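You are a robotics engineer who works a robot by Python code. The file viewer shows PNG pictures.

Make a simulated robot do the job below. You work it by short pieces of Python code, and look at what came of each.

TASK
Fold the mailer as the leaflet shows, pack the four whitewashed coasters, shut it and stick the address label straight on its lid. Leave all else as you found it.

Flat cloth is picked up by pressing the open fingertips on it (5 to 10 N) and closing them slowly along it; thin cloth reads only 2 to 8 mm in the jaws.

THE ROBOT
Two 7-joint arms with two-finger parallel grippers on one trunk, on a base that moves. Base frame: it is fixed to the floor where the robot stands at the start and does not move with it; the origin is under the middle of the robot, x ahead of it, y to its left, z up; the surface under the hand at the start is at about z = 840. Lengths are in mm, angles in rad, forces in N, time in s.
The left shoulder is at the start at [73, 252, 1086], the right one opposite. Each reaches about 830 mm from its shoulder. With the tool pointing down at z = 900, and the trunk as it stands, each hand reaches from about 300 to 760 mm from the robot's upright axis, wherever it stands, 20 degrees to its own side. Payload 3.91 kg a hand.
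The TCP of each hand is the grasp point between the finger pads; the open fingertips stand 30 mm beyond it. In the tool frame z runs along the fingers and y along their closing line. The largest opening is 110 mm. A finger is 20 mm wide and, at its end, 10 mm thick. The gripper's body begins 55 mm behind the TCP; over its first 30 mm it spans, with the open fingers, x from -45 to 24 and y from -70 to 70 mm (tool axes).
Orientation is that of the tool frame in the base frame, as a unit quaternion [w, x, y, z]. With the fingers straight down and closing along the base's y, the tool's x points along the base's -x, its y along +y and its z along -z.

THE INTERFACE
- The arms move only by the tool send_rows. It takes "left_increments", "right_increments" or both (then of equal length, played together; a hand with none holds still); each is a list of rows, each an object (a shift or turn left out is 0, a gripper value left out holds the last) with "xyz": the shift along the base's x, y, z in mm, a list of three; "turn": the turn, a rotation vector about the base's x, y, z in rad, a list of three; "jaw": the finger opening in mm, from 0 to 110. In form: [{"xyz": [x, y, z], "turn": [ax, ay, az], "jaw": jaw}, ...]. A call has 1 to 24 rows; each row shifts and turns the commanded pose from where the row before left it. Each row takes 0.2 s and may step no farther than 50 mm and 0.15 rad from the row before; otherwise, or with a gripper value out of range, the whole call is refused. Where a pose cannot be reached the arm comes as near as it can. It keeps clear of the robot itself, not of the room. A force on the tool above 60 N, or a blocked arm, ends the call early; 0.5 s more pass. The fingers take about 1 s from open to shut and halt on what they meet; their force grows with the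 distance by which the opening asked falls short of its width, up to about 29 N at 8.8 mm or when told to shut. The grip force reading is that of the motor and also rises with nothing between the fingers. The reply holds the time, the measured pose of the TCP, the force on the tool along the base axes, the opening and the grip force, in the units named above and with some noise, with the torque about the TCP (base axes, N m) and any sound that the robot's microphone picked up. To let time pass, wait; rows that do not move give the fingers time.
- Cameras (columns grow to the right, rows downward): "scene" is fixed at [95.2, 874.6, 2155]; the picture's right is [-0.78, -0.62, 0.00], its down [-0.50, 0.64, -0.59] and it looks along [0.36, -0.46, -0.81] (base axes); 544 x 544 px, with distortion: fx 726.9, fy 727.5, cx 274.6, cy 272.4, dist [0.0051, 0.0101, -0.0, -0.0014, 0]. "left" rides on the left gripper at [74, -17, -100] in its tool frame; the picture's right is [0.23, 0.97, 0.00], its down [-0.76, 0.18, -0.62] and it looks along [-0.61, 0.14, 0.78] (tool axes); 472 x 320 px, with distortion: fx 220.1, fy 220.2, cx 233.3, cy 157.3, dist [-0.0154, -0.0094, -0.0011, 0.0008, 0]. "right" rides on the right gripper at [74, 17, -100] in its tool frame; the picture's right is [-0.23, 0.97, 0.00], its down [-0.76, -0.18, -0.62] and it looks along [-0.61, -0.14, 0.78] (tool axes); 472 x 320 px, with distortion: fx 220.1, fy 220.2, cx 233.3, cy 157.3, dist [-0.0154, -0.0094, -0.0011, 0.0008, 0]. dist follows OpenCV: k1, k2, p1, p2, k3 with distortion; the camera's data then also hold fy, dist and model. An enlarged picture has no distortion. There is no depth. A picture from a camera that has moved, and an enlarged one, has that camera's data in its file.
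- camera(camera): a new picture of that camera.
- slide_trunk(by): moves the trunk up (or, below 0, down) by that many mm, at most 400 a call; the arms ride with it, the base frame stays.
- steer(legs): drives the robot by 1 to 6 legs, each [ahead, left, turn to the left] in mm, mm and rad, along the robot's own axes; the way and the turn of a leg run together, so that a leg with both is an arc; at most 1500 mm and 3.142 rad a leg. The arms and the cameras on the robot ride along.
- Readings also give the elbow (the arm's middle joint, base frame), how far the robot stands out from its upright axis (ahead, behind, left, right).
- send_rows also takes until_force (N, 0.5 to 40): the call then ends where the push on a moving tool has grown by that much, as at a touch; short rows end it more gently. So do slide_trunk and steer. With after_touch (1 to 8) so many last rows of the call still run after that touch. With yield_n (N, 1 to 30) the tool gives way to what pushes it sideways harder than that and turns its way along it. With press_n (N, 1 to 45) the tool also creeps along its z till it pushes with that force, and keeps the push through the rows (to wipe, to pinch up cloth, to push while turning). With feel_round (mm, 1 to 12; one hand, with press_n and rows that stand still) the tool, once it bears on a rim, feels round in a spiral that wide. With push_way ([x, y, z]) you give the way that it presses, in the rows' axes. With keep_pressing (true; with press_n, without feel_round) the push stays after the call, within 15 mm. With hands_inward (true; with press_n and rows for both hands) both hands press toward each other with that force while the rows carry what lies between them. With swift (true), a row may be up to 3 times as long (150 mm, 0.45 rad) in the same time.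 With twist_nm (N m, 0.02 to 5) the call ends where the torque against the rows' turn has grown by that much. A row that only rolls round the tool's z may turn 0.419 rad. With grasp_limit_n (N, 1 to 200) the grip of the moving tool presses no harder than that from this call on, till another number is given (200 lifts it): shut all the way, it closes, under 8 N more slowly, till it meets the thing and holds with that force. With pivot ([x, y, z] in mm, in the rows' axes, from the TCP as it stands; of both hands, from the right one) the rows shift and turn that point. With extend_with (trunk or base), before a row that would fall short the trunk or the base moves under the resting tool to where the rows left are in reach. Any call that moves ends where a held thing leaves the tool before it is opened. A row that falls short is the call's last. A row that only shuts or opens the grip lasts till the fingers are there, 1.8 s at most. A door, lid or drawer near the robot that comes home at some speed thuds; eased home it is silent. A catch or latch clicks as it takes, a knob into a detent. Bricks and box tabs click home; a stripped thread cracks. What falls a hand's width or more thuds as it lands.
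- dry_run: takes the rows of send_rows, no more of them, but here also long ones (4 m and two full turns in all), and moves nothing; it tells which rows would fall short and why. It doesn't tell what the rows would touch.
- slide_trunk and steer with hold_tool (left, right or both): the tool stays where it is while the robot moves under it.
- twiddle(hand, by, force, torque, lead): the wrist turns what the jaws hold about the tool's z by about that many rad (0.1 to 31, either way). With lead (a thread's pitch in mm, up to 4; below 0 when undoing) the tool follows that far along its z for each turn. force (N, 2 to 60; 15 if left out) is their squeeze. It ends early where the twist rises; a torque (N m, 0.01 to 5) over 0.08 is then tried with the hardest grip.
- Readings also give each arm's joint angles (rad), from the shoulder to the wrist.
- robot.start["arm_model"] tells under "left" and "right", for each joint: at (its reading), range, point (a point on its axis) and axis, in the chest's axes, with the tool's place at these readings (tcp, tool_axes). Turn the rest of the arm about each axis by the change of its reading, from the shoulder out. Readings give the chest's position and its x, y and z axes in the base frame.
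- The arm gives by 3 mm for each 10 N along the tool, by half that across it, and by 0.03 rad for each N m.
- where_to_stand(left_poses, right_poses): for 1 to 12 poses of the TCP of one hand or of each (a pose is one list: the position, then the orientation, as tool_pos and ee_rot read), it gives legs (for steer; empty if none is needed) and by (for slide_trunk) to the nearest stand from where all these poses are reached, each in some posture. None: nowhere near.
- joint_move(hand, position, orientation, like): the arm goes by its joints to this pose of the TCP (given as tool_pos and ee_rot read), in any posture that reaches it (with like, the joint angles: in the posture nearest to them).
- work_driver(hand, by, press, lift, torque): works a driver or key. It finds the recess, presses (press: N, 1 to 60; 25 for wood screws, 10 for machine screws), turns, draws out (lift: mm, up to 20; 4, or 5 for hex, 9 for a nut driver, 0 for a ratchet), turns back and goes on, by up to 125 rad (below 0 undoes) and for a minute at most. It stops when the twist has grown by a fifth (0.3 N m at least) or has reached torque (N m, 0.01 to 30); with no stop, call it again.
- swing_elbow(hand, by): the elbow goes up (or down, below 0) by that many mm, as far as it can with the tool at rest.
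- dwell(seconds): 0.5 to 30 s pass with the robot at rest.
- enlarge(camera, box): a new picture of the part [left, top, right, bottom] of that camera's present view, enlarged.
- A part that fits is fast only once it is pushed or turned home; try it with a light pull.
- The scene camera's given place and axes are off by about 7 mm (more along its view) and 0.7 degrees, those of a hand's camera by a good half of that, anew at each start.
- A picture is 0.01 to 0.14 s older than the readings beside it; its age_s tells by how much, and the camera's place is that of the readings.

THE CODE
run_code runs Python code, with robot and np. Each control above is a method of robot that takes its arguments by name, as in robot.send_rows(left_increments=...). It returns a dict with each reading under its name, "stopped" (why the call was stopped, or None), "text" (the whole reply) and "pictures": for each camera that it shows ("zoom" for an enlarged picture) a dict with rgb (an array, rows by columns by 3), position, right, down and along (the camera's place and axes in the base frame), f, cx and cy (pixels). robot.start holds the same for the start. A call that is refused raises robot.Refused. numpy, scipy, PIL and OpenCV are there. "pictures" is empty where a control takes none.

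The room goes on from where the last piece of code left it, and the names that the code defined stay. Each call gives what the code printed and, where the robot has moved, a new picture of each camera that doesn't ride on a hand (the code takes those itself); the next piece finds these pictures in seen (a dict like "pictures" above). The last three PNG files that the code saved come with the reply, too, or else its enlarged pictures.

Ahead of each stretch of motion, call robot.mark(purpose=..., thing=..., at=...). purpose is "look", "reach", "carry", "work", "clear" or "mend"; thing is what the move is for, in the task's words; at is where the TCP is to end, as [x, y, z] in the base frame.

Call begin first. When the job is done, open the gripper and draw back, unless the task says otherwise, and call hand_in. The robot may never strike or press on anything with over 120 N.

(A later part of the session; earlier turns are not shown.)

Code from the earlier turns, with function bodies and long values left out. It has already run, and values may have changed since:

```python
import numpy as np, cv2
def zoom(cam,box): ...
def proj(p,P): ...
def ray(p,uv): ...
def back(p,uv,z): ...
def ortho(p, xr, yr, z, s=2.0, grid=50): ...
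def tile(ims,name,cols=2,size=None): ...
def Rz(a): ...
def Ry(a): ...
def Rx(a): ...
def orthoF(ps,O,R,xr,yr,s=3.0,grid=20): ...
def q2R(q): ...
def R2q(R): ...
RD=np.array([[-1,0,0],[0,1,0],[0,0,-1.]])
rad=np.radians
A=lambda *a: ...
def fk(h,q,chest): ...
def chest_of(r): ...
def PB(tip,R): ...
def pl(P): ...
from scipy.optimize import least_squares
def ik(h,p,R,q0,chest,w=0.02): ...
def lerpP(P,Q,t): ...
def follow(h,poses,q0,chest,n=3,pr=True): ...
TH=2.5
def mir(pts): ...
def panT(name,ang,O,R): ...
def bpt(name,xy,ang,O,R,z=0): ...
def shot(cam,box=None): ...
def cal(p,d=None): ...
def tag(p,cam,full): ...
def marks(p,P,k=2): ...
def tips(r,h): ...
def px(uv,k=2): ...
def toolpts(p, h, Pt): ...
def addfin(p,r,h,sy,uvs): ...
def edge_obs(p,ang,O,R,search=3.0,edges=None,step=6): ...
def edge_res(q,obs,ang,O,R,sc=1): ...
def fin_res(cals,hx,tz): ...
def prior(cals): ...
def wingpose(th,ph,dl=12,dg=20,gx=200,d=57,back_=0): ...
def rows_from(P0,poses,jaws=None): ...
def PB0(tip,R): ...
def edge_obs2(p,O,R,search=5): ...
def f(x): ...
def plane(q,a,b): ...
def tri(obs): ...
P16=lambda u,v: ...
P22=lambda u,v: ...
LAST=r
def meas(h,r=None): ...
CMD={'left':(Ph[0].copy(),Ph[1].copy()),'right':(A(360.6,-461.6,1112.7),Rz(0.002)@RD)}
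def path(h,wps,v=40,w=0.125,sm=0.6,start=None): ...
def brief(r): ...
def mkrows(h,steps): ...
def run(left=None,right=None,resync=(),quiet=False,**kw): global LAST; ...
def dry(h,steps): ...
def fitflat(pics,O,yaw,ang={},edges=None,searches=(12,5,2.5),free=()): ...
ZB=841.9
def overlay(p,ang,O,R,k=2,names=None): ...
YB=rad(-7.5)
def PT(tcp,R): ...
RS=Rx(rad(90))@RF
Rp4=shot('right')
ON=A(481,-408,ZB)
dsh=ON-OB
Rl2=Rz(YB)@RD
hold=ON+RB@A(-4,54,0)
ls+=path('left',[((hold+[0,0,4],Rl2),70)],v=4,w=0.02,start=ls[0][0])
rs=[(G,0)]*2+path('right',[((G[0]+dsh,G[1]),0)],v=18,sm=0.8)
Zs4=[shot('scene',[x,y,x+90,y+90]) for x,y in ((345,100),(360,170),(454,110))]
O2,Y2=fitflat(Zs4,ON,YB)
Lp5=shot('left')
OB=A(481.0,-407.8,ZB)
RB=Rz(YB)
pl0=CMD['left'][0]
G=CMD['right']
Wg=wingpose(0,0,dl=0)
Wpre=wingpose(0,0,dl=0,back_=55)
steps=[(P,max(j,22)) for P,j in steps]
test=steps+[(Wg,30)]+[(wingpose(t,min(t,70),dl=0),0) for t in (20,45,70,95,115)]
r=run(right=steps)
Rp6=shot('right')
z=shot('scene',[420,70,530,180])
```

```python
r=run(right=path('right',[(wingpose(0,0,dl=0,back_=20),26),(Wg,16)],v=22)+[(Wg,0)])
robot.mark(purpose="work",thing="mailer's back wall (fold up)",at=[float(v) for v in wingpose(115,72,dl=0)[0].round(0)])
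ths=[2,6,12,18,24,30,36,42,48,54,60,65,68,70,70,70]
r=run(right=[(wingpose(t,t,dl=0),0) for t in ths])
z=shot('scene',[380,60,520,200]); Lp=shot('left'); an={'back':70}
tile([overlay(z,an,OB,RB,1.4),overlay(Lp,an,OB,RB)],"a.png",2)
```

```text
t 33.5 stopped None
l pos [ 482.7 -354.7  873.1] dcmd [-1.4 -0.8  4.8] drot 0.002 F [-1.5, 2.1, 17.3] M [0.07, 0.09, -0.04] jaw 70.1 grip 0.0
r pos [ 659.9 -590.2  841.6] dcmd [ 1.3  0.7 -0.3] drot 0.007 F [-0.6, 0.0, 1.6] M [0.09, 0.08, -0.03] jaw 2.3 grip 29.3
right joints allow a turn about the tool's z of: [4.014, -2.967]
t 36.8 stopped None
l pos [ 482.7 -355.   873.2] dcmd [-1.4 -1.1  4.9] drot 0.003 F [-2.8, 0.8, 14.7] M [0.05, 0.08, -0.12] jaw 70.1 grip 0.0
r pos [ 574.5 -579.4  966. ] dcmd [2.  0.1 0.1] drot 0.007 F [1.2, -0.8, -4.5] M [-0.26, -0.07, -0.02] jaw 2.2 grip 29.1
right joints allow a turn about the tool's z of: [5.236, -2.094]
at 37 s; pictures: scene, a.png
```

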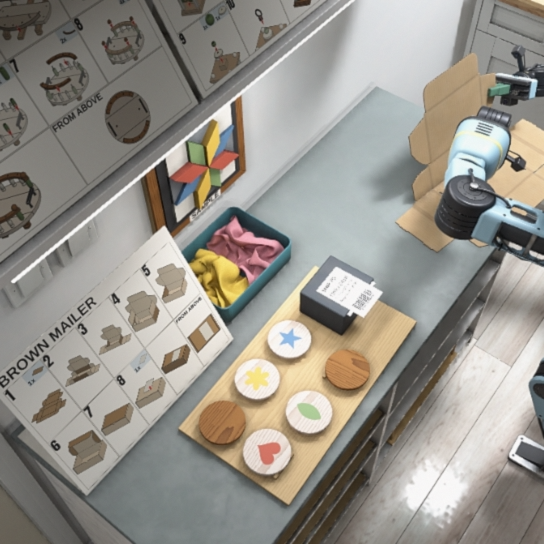

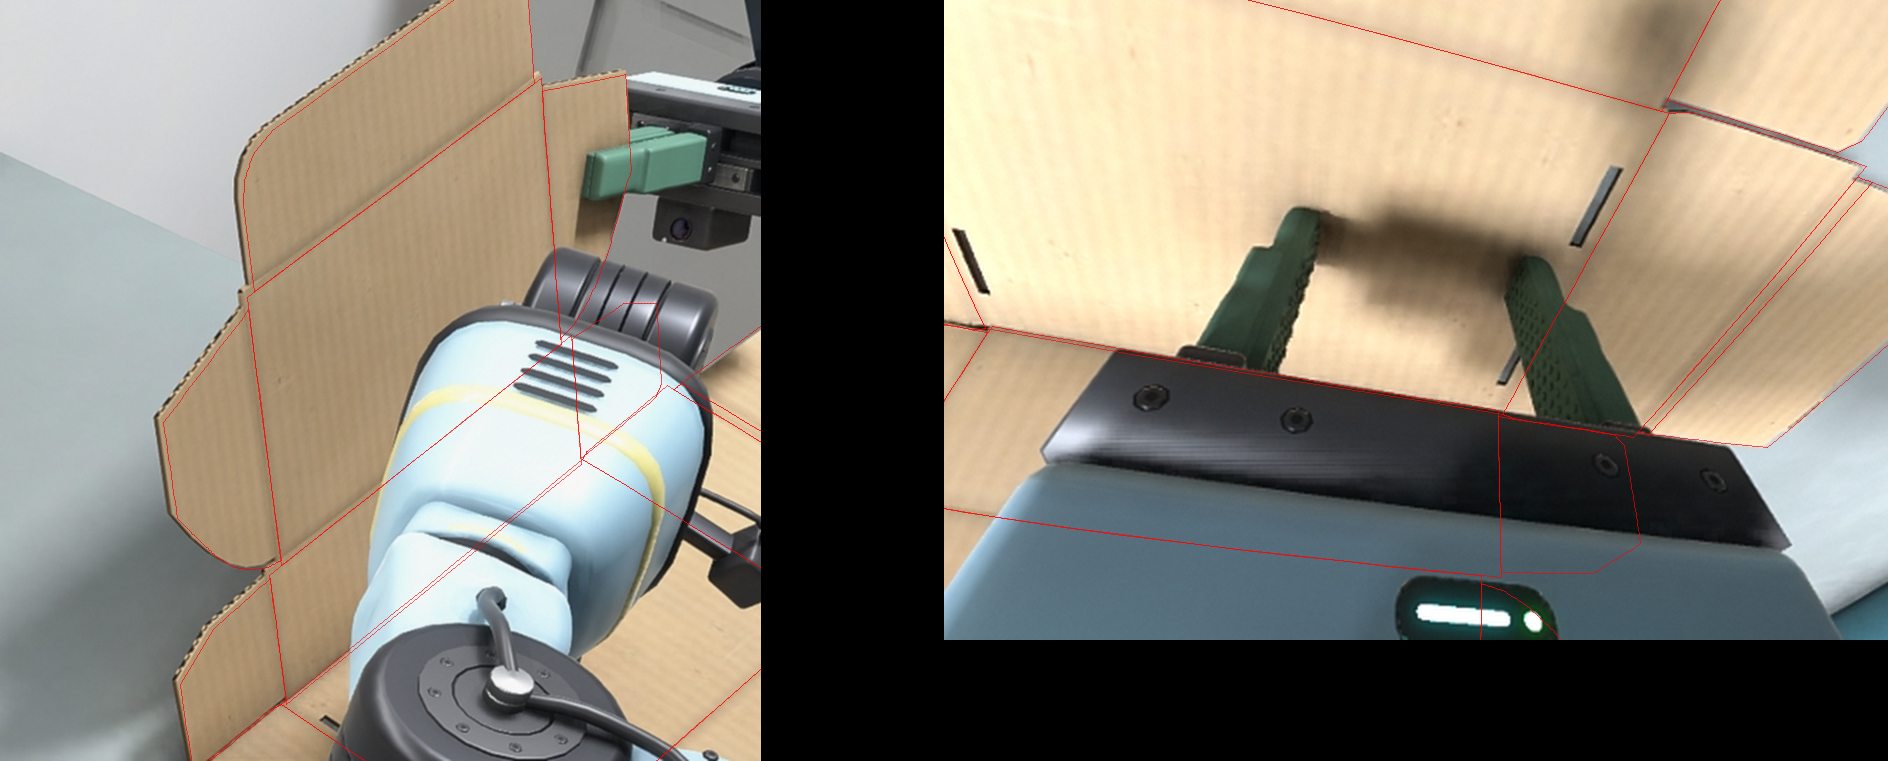

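```python
def wp2(th,ph,off=-1.0,**k):
    P,R=wingpose(th,ph,dl=0,**k); return P+RB@A(np.cos(rad(th)),0,np.sin(rad(th)))*off,R
r=run(right=[(wp2(t,p),0) for t,p in ((73,70.5),(78,71),(83,71.5),(88,72),(92,72),(95,72),(95,72),(95,72),(95,72))])
def hinge_moment(h,axis_pt,axis):
    p,R=meas(h); F=np.array(LAST[h+'_contact_force']); M=np.array(LAST[h+'_moment'])*1000
    return float((np.cross(p-axis_pt,F)+M)@axis)
an={'back':95,'lid':-23}
print('back',hinge_moment('right',OB+RB@A(68,0,0),RB[:,1]),'lid',hinge_moment('right',bpt('lid',(136.3,0),an,OB,RB)[0],RB[:,1]))
z=shot('scene',[380,60,520,200]); Lp=shot('left')
tile([overlay(z,an,OB,RB,1.4),overlay(Lp,an,OB,RB)],"a.png",2)
```

```text
t 38.7 stopped None
l pos [ 482.9 -356.2  873.7] dcmd [-1.2 -2.3  5.4] drot 0.009 F [-3.1, 2.1, 17.4] M [0.08, 0.08, -0.31] jaw 70.1 grip 0.0
r pos [ 543.9 -576.3  970.2] dcmd [ 2.4 -0.9  0.7] drot 0.020 F [5.8, -3.6, 1.7] M [-0.22, -0.49, -0.25] jaw 2.8 grip 28.6
right joints allow a turn about the tool's z of: [5.236, -2.269]
back 255.73304565559124 lid -177.61469263404754
at 39 s; pictures: scene, a.png
```

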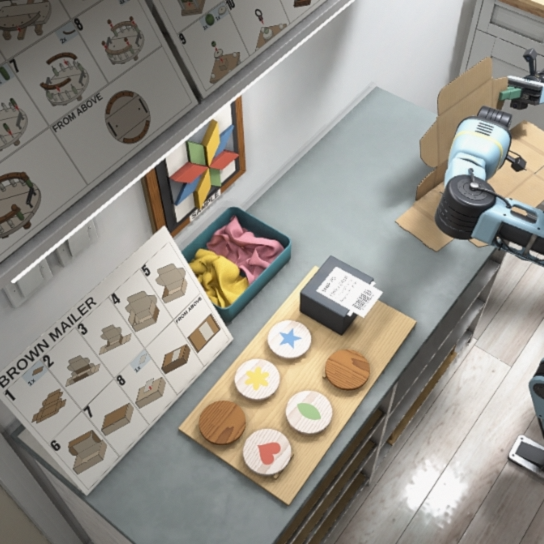

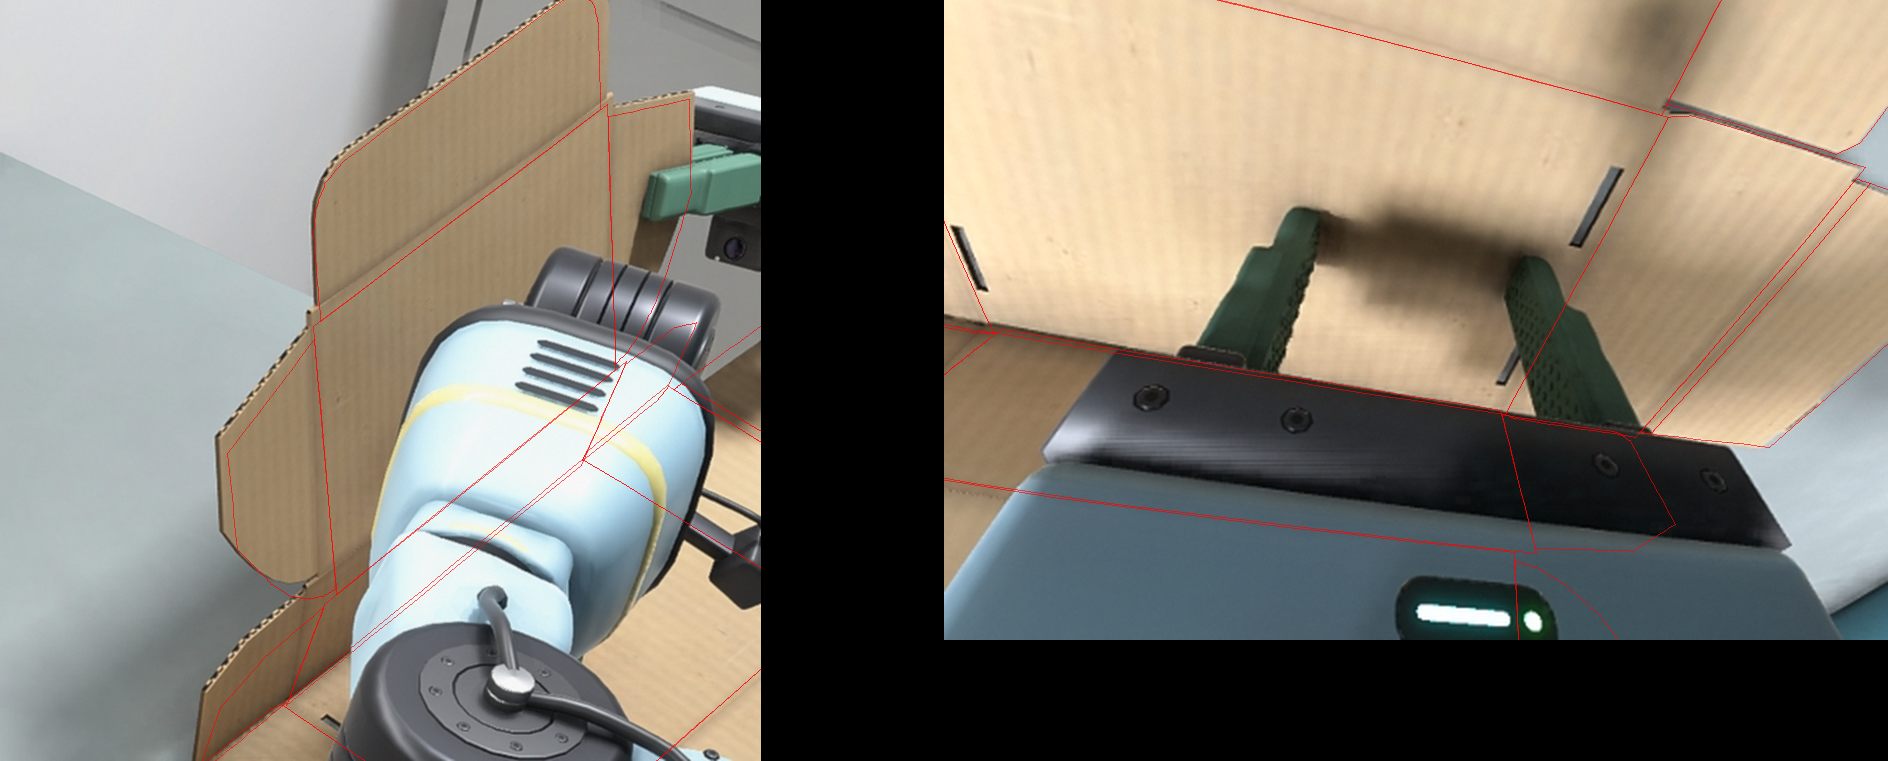

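```python
def fitang(obs,ang,free,O=None,yaw=None,pose=False,sig=1.0,zf=TH/2):
    """obs: (picture, panel, xy, uv)"""
    O=OB if O is None else O; yaw=YB if yaw is None else yaw
    def un(x):
        an=dict(ang); an.update(dict(zip(free,x[3:]))); return an,O+A(x[0],x[1],0),yaw+rad(x[2])
    def f(x):
        an,Oo,yw=un(x); r=list(x[:3]/([30,30,20] if pose else [.7,.7,.3]))+[(x[3+i]-ang.get(k,0))/60 for i,k in enumerate(free)]
        for o in obs:
            p,nm,xy,uv=o[:4]; q=cal(p); P=bpt(nm,xy,an,Oo,Rz(yw),o[4] if len(o)>4 else zf)[0]
            r+=list((proj(q,P)[0]-uv)/q['f']*np.dot(P-q['position'],q['along'])/sig)
        return np.array(r)
    s=least_squares(f,np.r_[0,0,0,[ang.get(k,0) for k in free]]); an,Oo,yw=un(s.x)
    print({k:round(float(an[k]),1) for k in free},Oo.round(1),'yaw %.2f'%np.degrees(yw),'res',s.fun[3+len(free):].round(1))
    return an,Oo,yw
k=1.4
ob=[(z,'ebL',(118.5,173.8),px((205,688),k)),(z,'wL',(241,160.7),px((219,437),k)),(z,'wL',(194.5,160.7),px((221,533),k)),(z,'lid',(268,101.3),px((311,312),k)),(z,'lid',(268,-101.3),px((611,96),k)),(z,'wR',(241,-160.7),px((693,94),k)),(z,'back',(136.3,109.5),px((307,587),k))]
fitang(ob,an,['back','lid','wR'])
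```

```text
{'back': 85.6, 'lid': -9.8, 'wR': 2.4} [ 481.  -408.9  841.9] yaw -8.25 res [-0.4  1.6  0.1  0.9  0.9  0.  -0.3  1.1 -0.7 -0.2  0.2 -0.7 -1.1 -0.2]
at 39 s; pictures: none, as the robot has not moved
```

```python
r=run(right=[(wp2(t,p),0) for t,p in ((98,72.7),(102,73.7),(106,74.7),(110,75.7),(113,76.5),(114,77),(114,77),(114,77),(114,77))])
an={'back':103,'lid':-21}
print('back',hinge_moment('right',OB+RB@A(68,0,0),RB[:,1]),'lid',hinge_moment('right',bpt('lid',(136.3,0),an,OB,RB)[0],RB[:,1]))
z=shot('scene',[390,60,530,200]); Lp=shot('left')
tile([overlay(z,an,OB,RB,1.4),overlay(Lp,an,OB,RB)],"a.png",2)
```

```text
t 40.6 stopped None
l pos [ 482.9 -356.2  873.7] dcmd [-1.2 -2.3  5.4] drot 0.009 F [-2.2, 1.0, 16.3] M [0.08, 0.05, -0.3] jaw 70.1 grip 0.3
r pos [ 516.3 -572.5  970.5] dcmd [ 1.5 -0.6  5.1] drot 0.025 F [4.8, -3.3, 10.8] M [-0.28, -0.5, -0.21] jaw 3.9 grip 29.1
right joints allow a turn about the tool's z of: [5.411, -2.094]
back 259.3688163511613 lid -251.93401322376
at 41 s; pictures: scene, a.png
```

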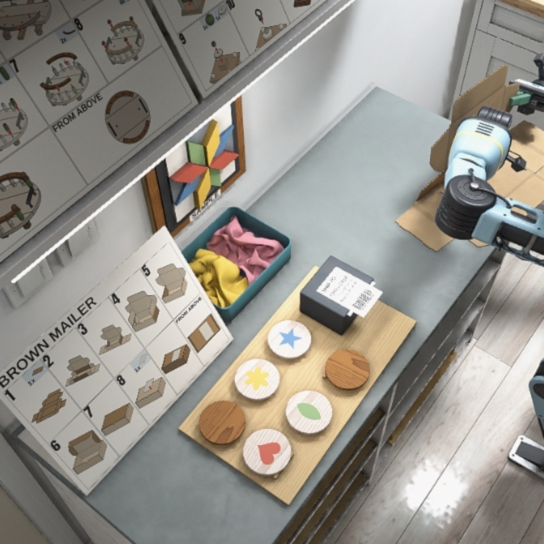

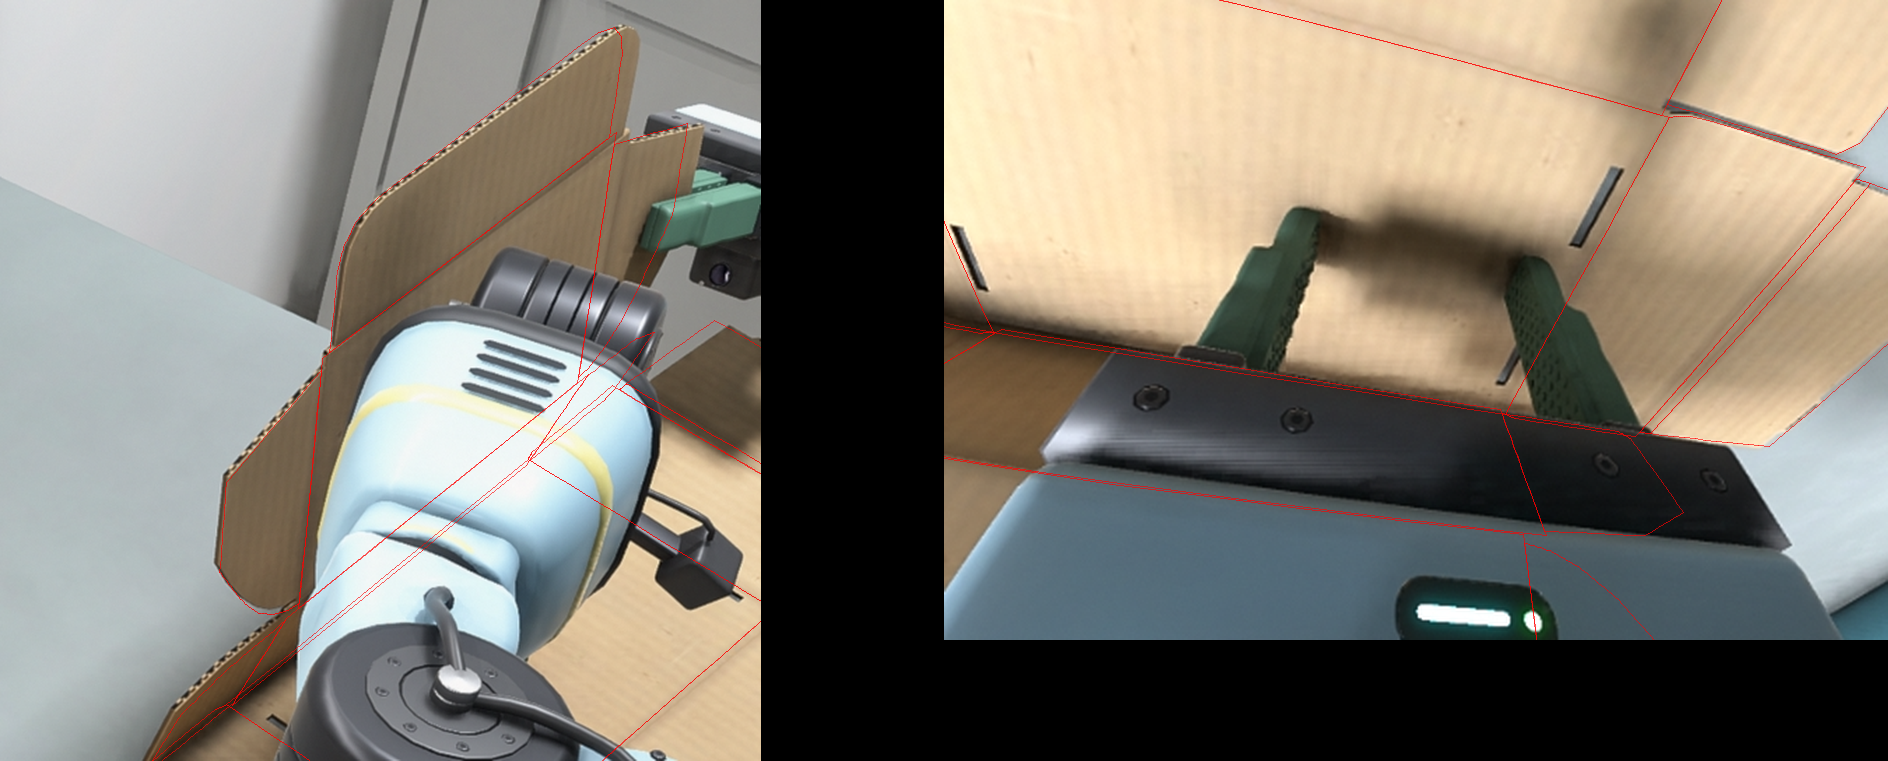

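```python
ob=[(z,'ebL',(118.5,173.8),px((176,707),k)),(z,'wL',(241,160.7),px((226,474),k)),(z,'wL',(194.5,160.7),px((218,562),k)),(z,'lid',(268,101.3),px((326,351),k)),(z,'lid',(268,-101.3),px((627,129),k)),(z,'wR',(241,-160.7),px((701,124),k))]
fitang(ob,an,['back','lid','wR'])
r=run(right=[(wp2(t,p),0) for t,p in ((110,77.5),(103,78.5),(96,79.5),(93,80),(93,80),(93,80),(93,80),(93,80))])
an={'back':88,'lid':-6}
print('back',hinge_moment('right',OB+RB@A(68,0,0),RB[:,1]),'lid',hinge_moment('right',bpt('lid',(136.3,0),an,OB,RB)[0],RB[:,1]))
z=shot('scene',[390,60,530,200]); Lp=shot('left')
tile([overlay(z,an,OB,RB,1.4),overlay(Lp,an,OB,RB)],"a.png",2)
```

```text
{'back': 98.8, 'lid': -14.4, 'wR': 3.6} [ 480.5 -409.2  841.9] yaw -8.02 res [-1.5  0.6  0.5  0.8 -0.6  0.5  0.3  0.9 -1.4  0.1  0.  -0.1]
t 42.3 stopped None
l pos [ 482.9 -356.2  873.7] dcmd [-1.2 -2.3  5.4] drot 0.009 F [-2.9, 3.0, 17.7] M [0.07, 0.09, -0.28] jaw 70.1 grip 0.0
r pos [ 535.5 -575.9  972.8] dcmd [ 0.3 -1.3  1. ] drot 0.009 F [2.5, -2.6, -1.4] M [-0.12, -0.27, -0.15] jaw 2.4 grip 29.8
right joints allow a turn about the tool's z of: [5.411, -2.094]
back 96.68563650730546 lid -99.0022583248669
at 42 s; pictures: scene, a.png
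```

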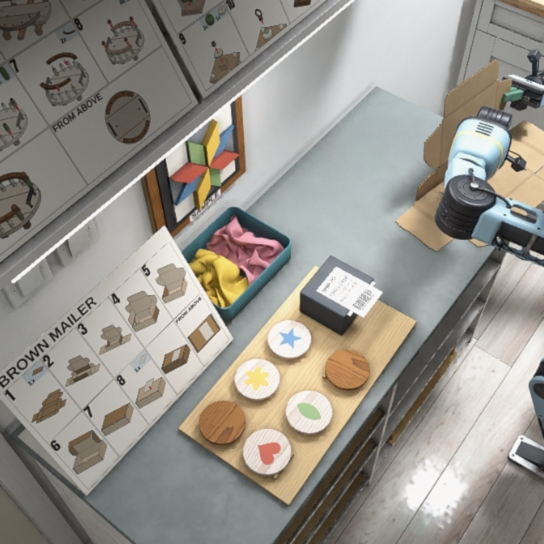

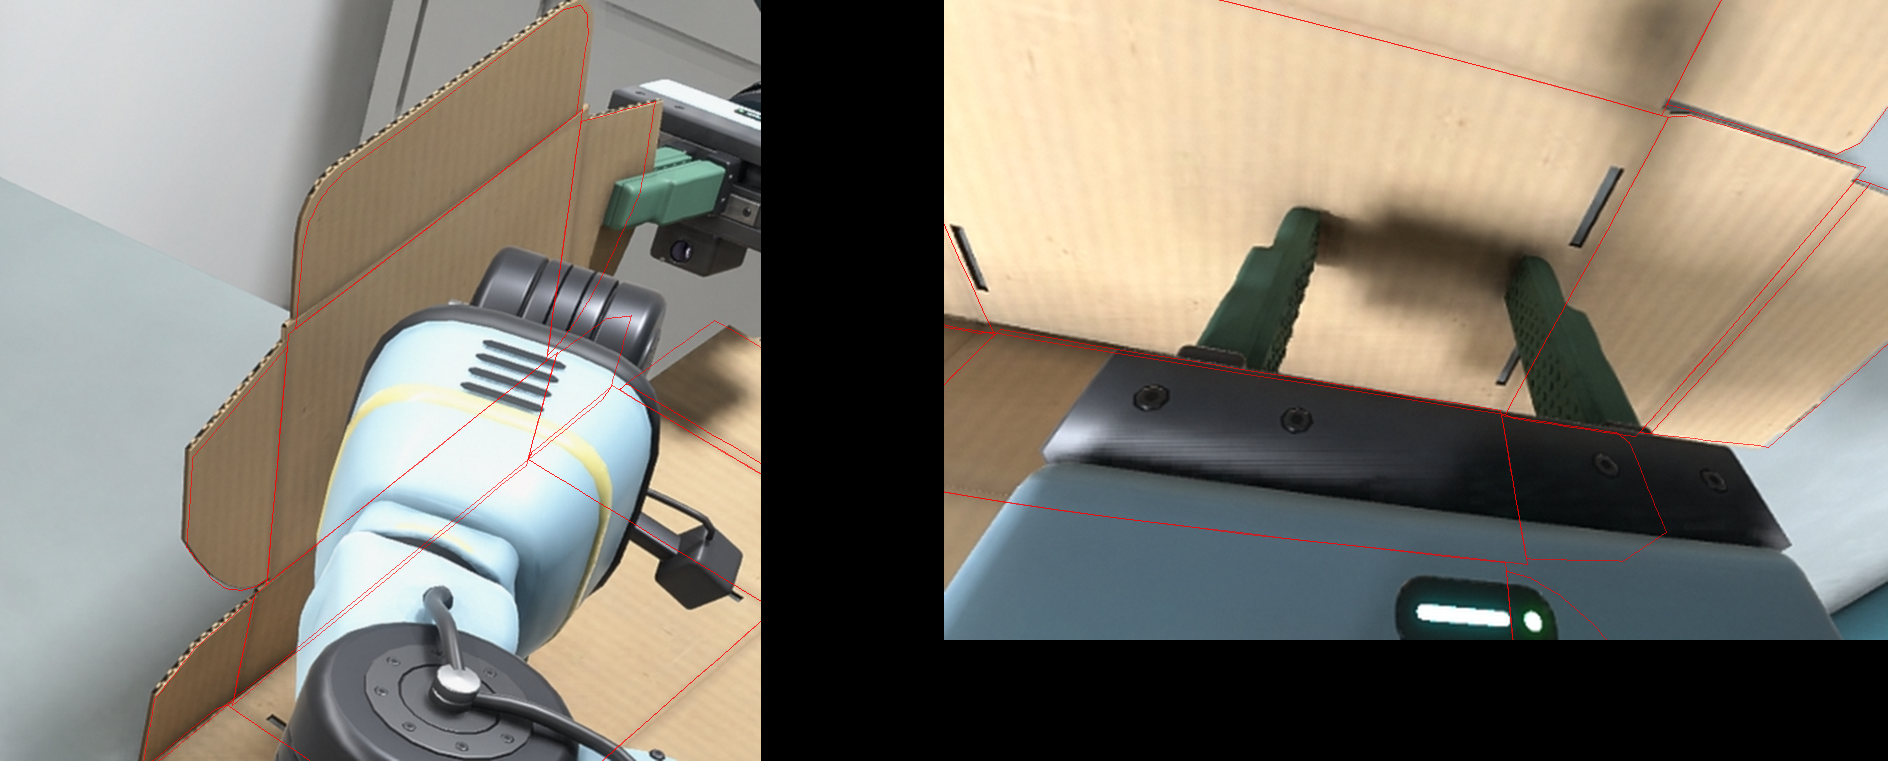

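```python
def wtcp(X,z,ph):
    P,R=wingpose(ph,ph,dl=0); return OB+RB@A(X,-158.3,z),R
r=run(right=[(wtcp(*a),0) for a in ((72,130.3,80),(63,130,80),(54,129.3,81),(46,128.3,82.5),(40,127.3,84),(38,127,84.7),(38,127,84.7),(38,127,84.7),(38,127,84.7))])
an={'back':106,'lid':-14.5}
print('back',hinge_moment('right',OB+RB@A(68,0,0),RB[:,1]),'lid',hinge_moment('right',bpt('lid',(136.3,0),an,OB,RB)[0],RB[:,1]))
z=shot('scene',[390,60,530,200]); Lp=shot('left')
tile([overlay(z,an,OB,RB,1.4),overlay(Lp,an,OB,RB)],"a.png",2)
```

```text
t 44.2 stopped None
l pos [ 482.7 -356.2  873.8] dcmd [-1.4 -2.3  5.5] drot 0.009 F [-2.7, 1.7, 14.9] M [0.06, 0.12, -0.29] jaw 70.2 grip 0.2
r pos [ 499.  -570.   969.7] dcmd [ 1.  -0.3  0.8] drot 0.026 F [5.3, -4.8, 1.0] M [-0.14, -0.47, -0.27] jaw 4.2 grip 29.0
right joints allow a turn about the tool's z of: [5.585, -2.094]
back 296.34514211908646 lid -108.60513234160067
at 44 s; pictures: scene, a.png
```

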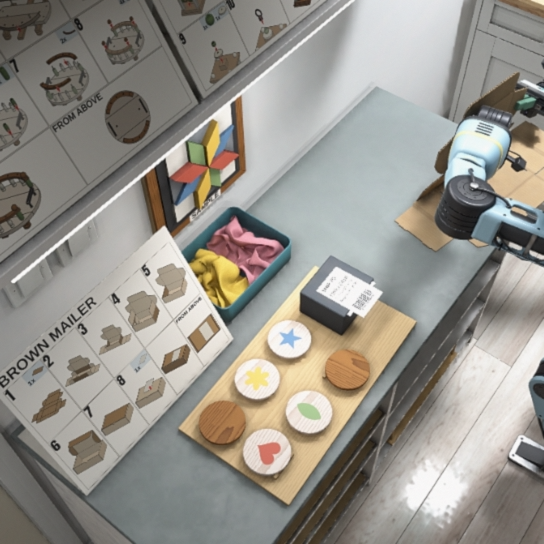

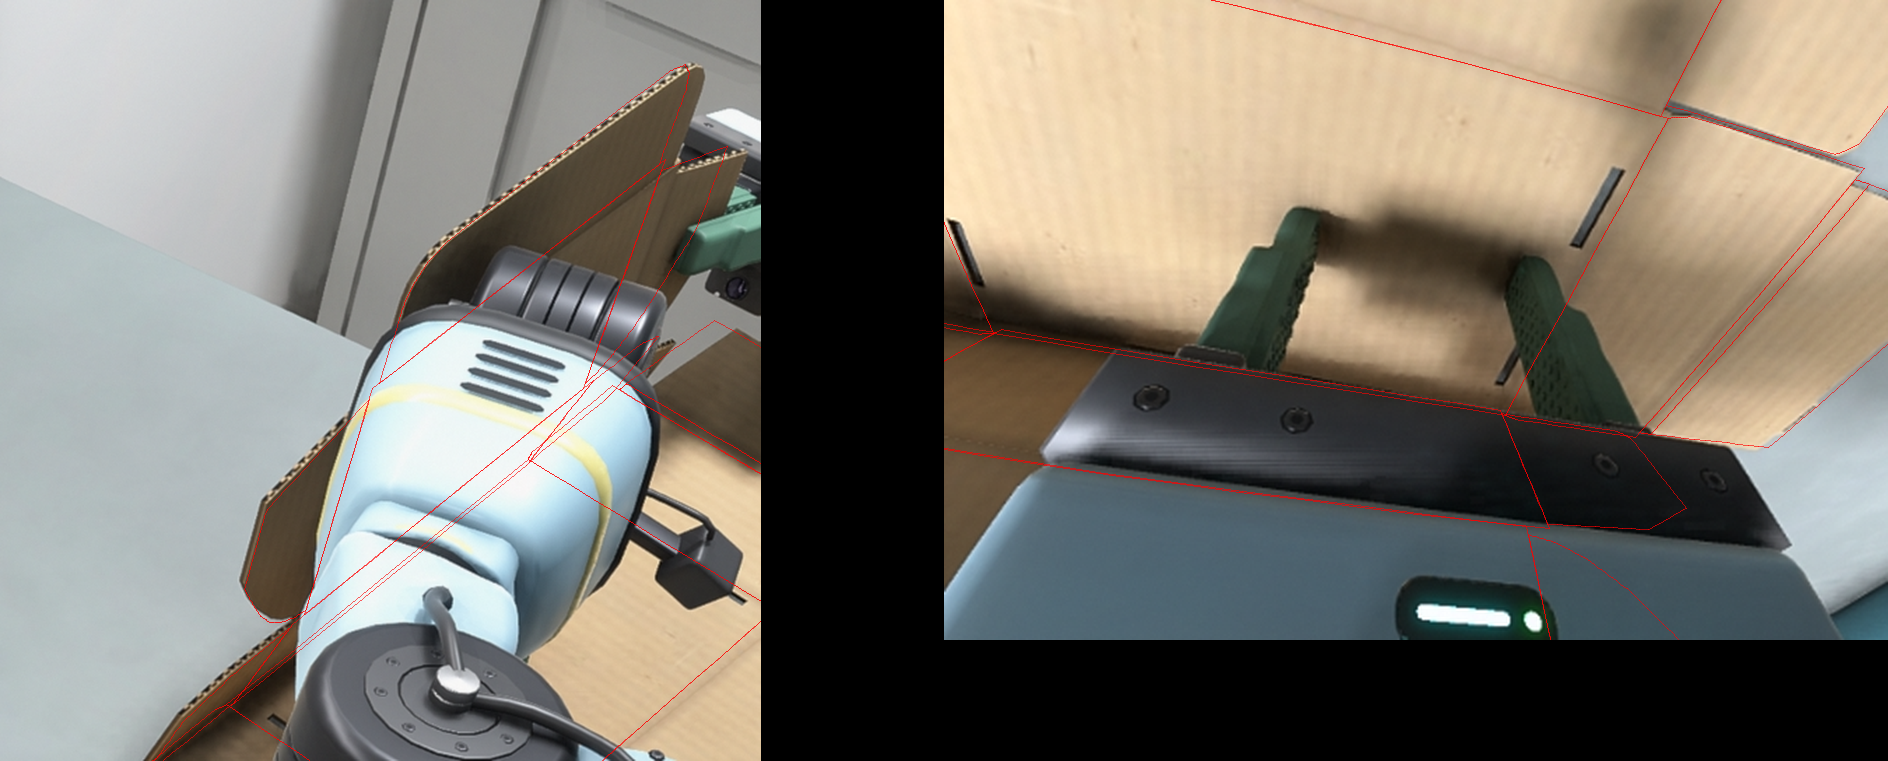

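```python
Wr=wtcp(80,129.5,84)
robot.mark(purpose="clear",thing="mailer lid's right wing",at=[float(v) for v in (Wr[0]-55*Wr[1][:,2]).round(0)])
steps=[(wtcp(*a),0) for a in ((44,128,84.5),(56,129.5,84),(69,130,84),(78,129.7,84))]+[(Wr,30)]
steps+=[((Wr[0]-b*Wr[1][:,2],Wr[1]),30) for b in (10,30,50,58)]
r=run(right=steps)
an={'back':84,'lid':0}
z=shot('scene',[385,60,525,200]); Lp=shot('left'); Rp=shot('right')
tile([overlay(z,an,OB,RB,1.4),overlay(Lp,an,OB,RB),overlay(Rp,an,OB,RB)],"a.png",2)
```

```text
t 46.5 stopped None
l pos [ 483.4 -355.9  873.8] dcmd [-0.7 -2.   5.5] drot 0.001 F [-1.2, 1.6, 14.8] M [0.08, 0.01, -0.03] jaw 70.1 grip 0.4
r pos [ 530.3 -629.2  953. ] dcmd [-0.2 -0.2  1.3] drot 0.008 F [0.5, 1.4, -0.1] M [0.0, 0.03, -0.01] jaw 30.4 grip 0.0
right joints allow a turn about the tool's z of: [5.411, -1.92]
at 46 s; pictures: scene, a.png
```

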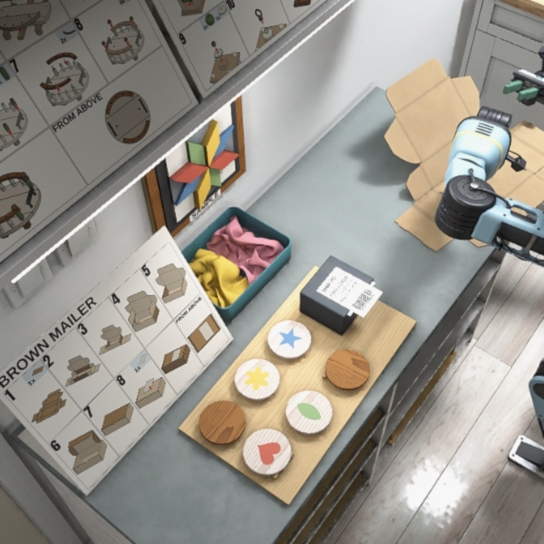

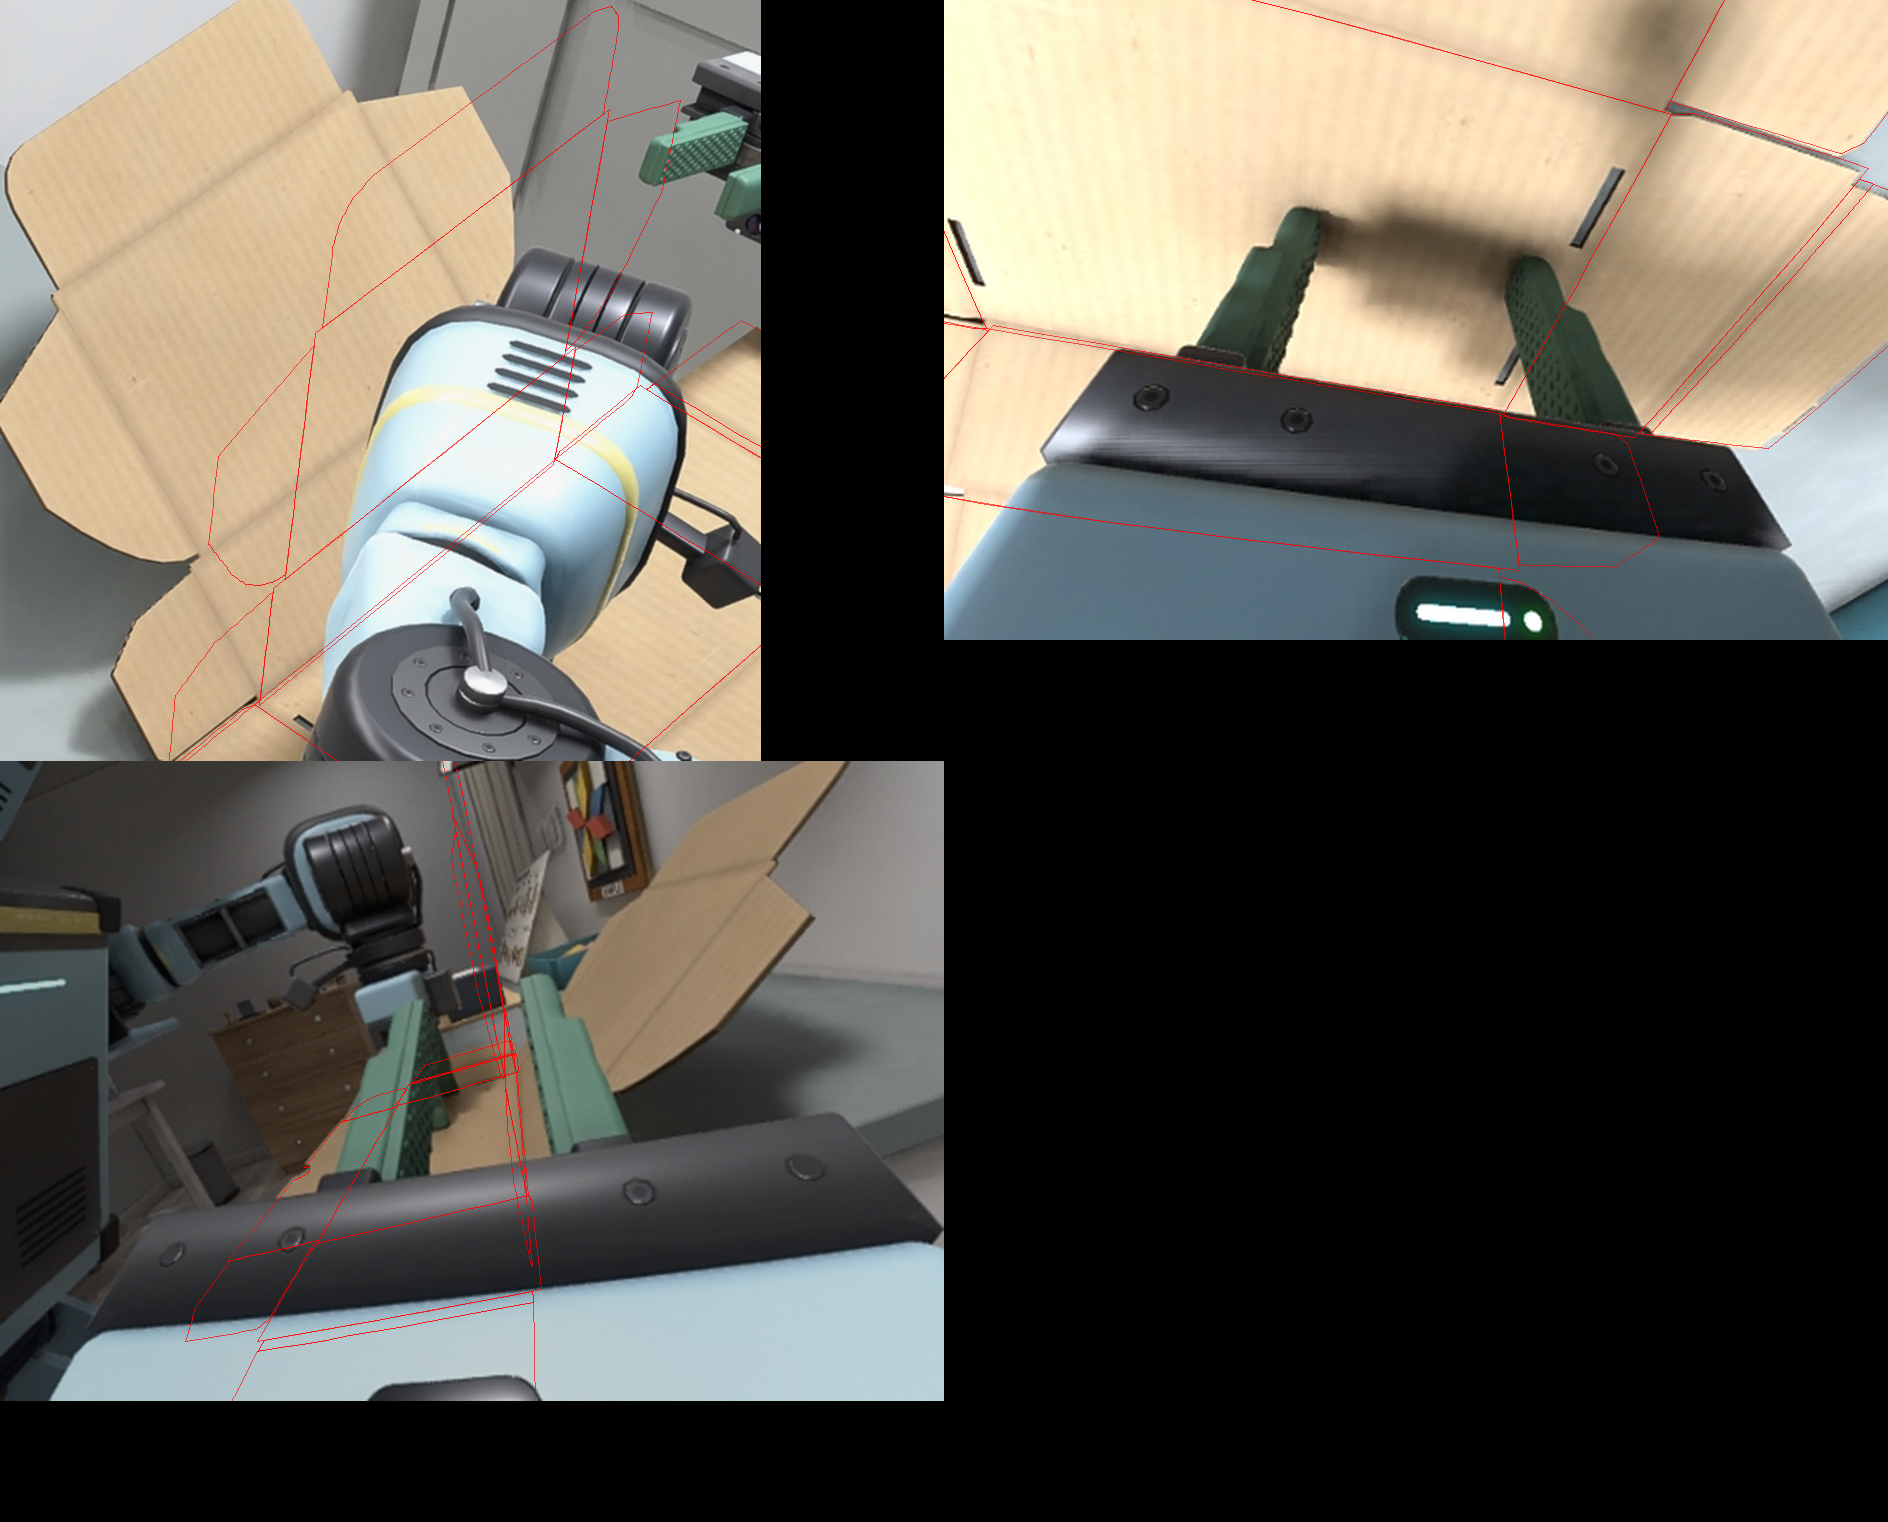

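```python
ob=[(z,'ebL',(118.5,173.8),px((113,674),k)),(z,'wL',(194.5,160.7),px((48,508),k)),(z,'lid',(268,101.3),px((54,292),k)),(z,'lid',(268,-101.3),px((350,91),k)),(z,'wR',(241,-160.7),px((461,87),k)),(z,'back',(136.3,109.5),px((191,564),k))]
an,_,_=fitang(ob,{'back':45},['back','lid','wR'])
r=robot.dwell(seconds=1.0); LAST=r; brief(r)
z2=shot('scene',[385,60,525,200]); 
Zq=[shot('left',b) for b in ([0,90,90,180],[300,30,400,130],[380,30,472,130])]
tile([overlay(z2,an,OB,RB,1.4)]+[overlay(q,an,OB,RB,1.6) for q in Zq],"a.png",2)
```

```text
{'back': 45.1, 'lid': -4.7, 'wR': 1.1} [ 481.6 -408.2  841.9] yaw -8.32 res [-0.   0.   0.4  0.2  0.9  2.  -0.2 -0.2 -0.5 -1.1 -0.1  0.8]
t 47.5 stopped None
l pos [ 483.4 -355.9  873.8] dcmd [-0.7 -2.   5.5] drot 0.001 F [-1.8, 1.8, 15.4] M [0.09, 0.03, -0.04] jaw 70.1 grip 0.1
r pos [ 530.4 -628.9  953. ] dcmd [-0.1  0.1  1.3] drot 0.008 F [-0.5, 0.5, -0.3] M [-0.01, 0.01, -0.03] jaw 30.4 grip 0.1
at 47 s; pictures: scene, a.png
```

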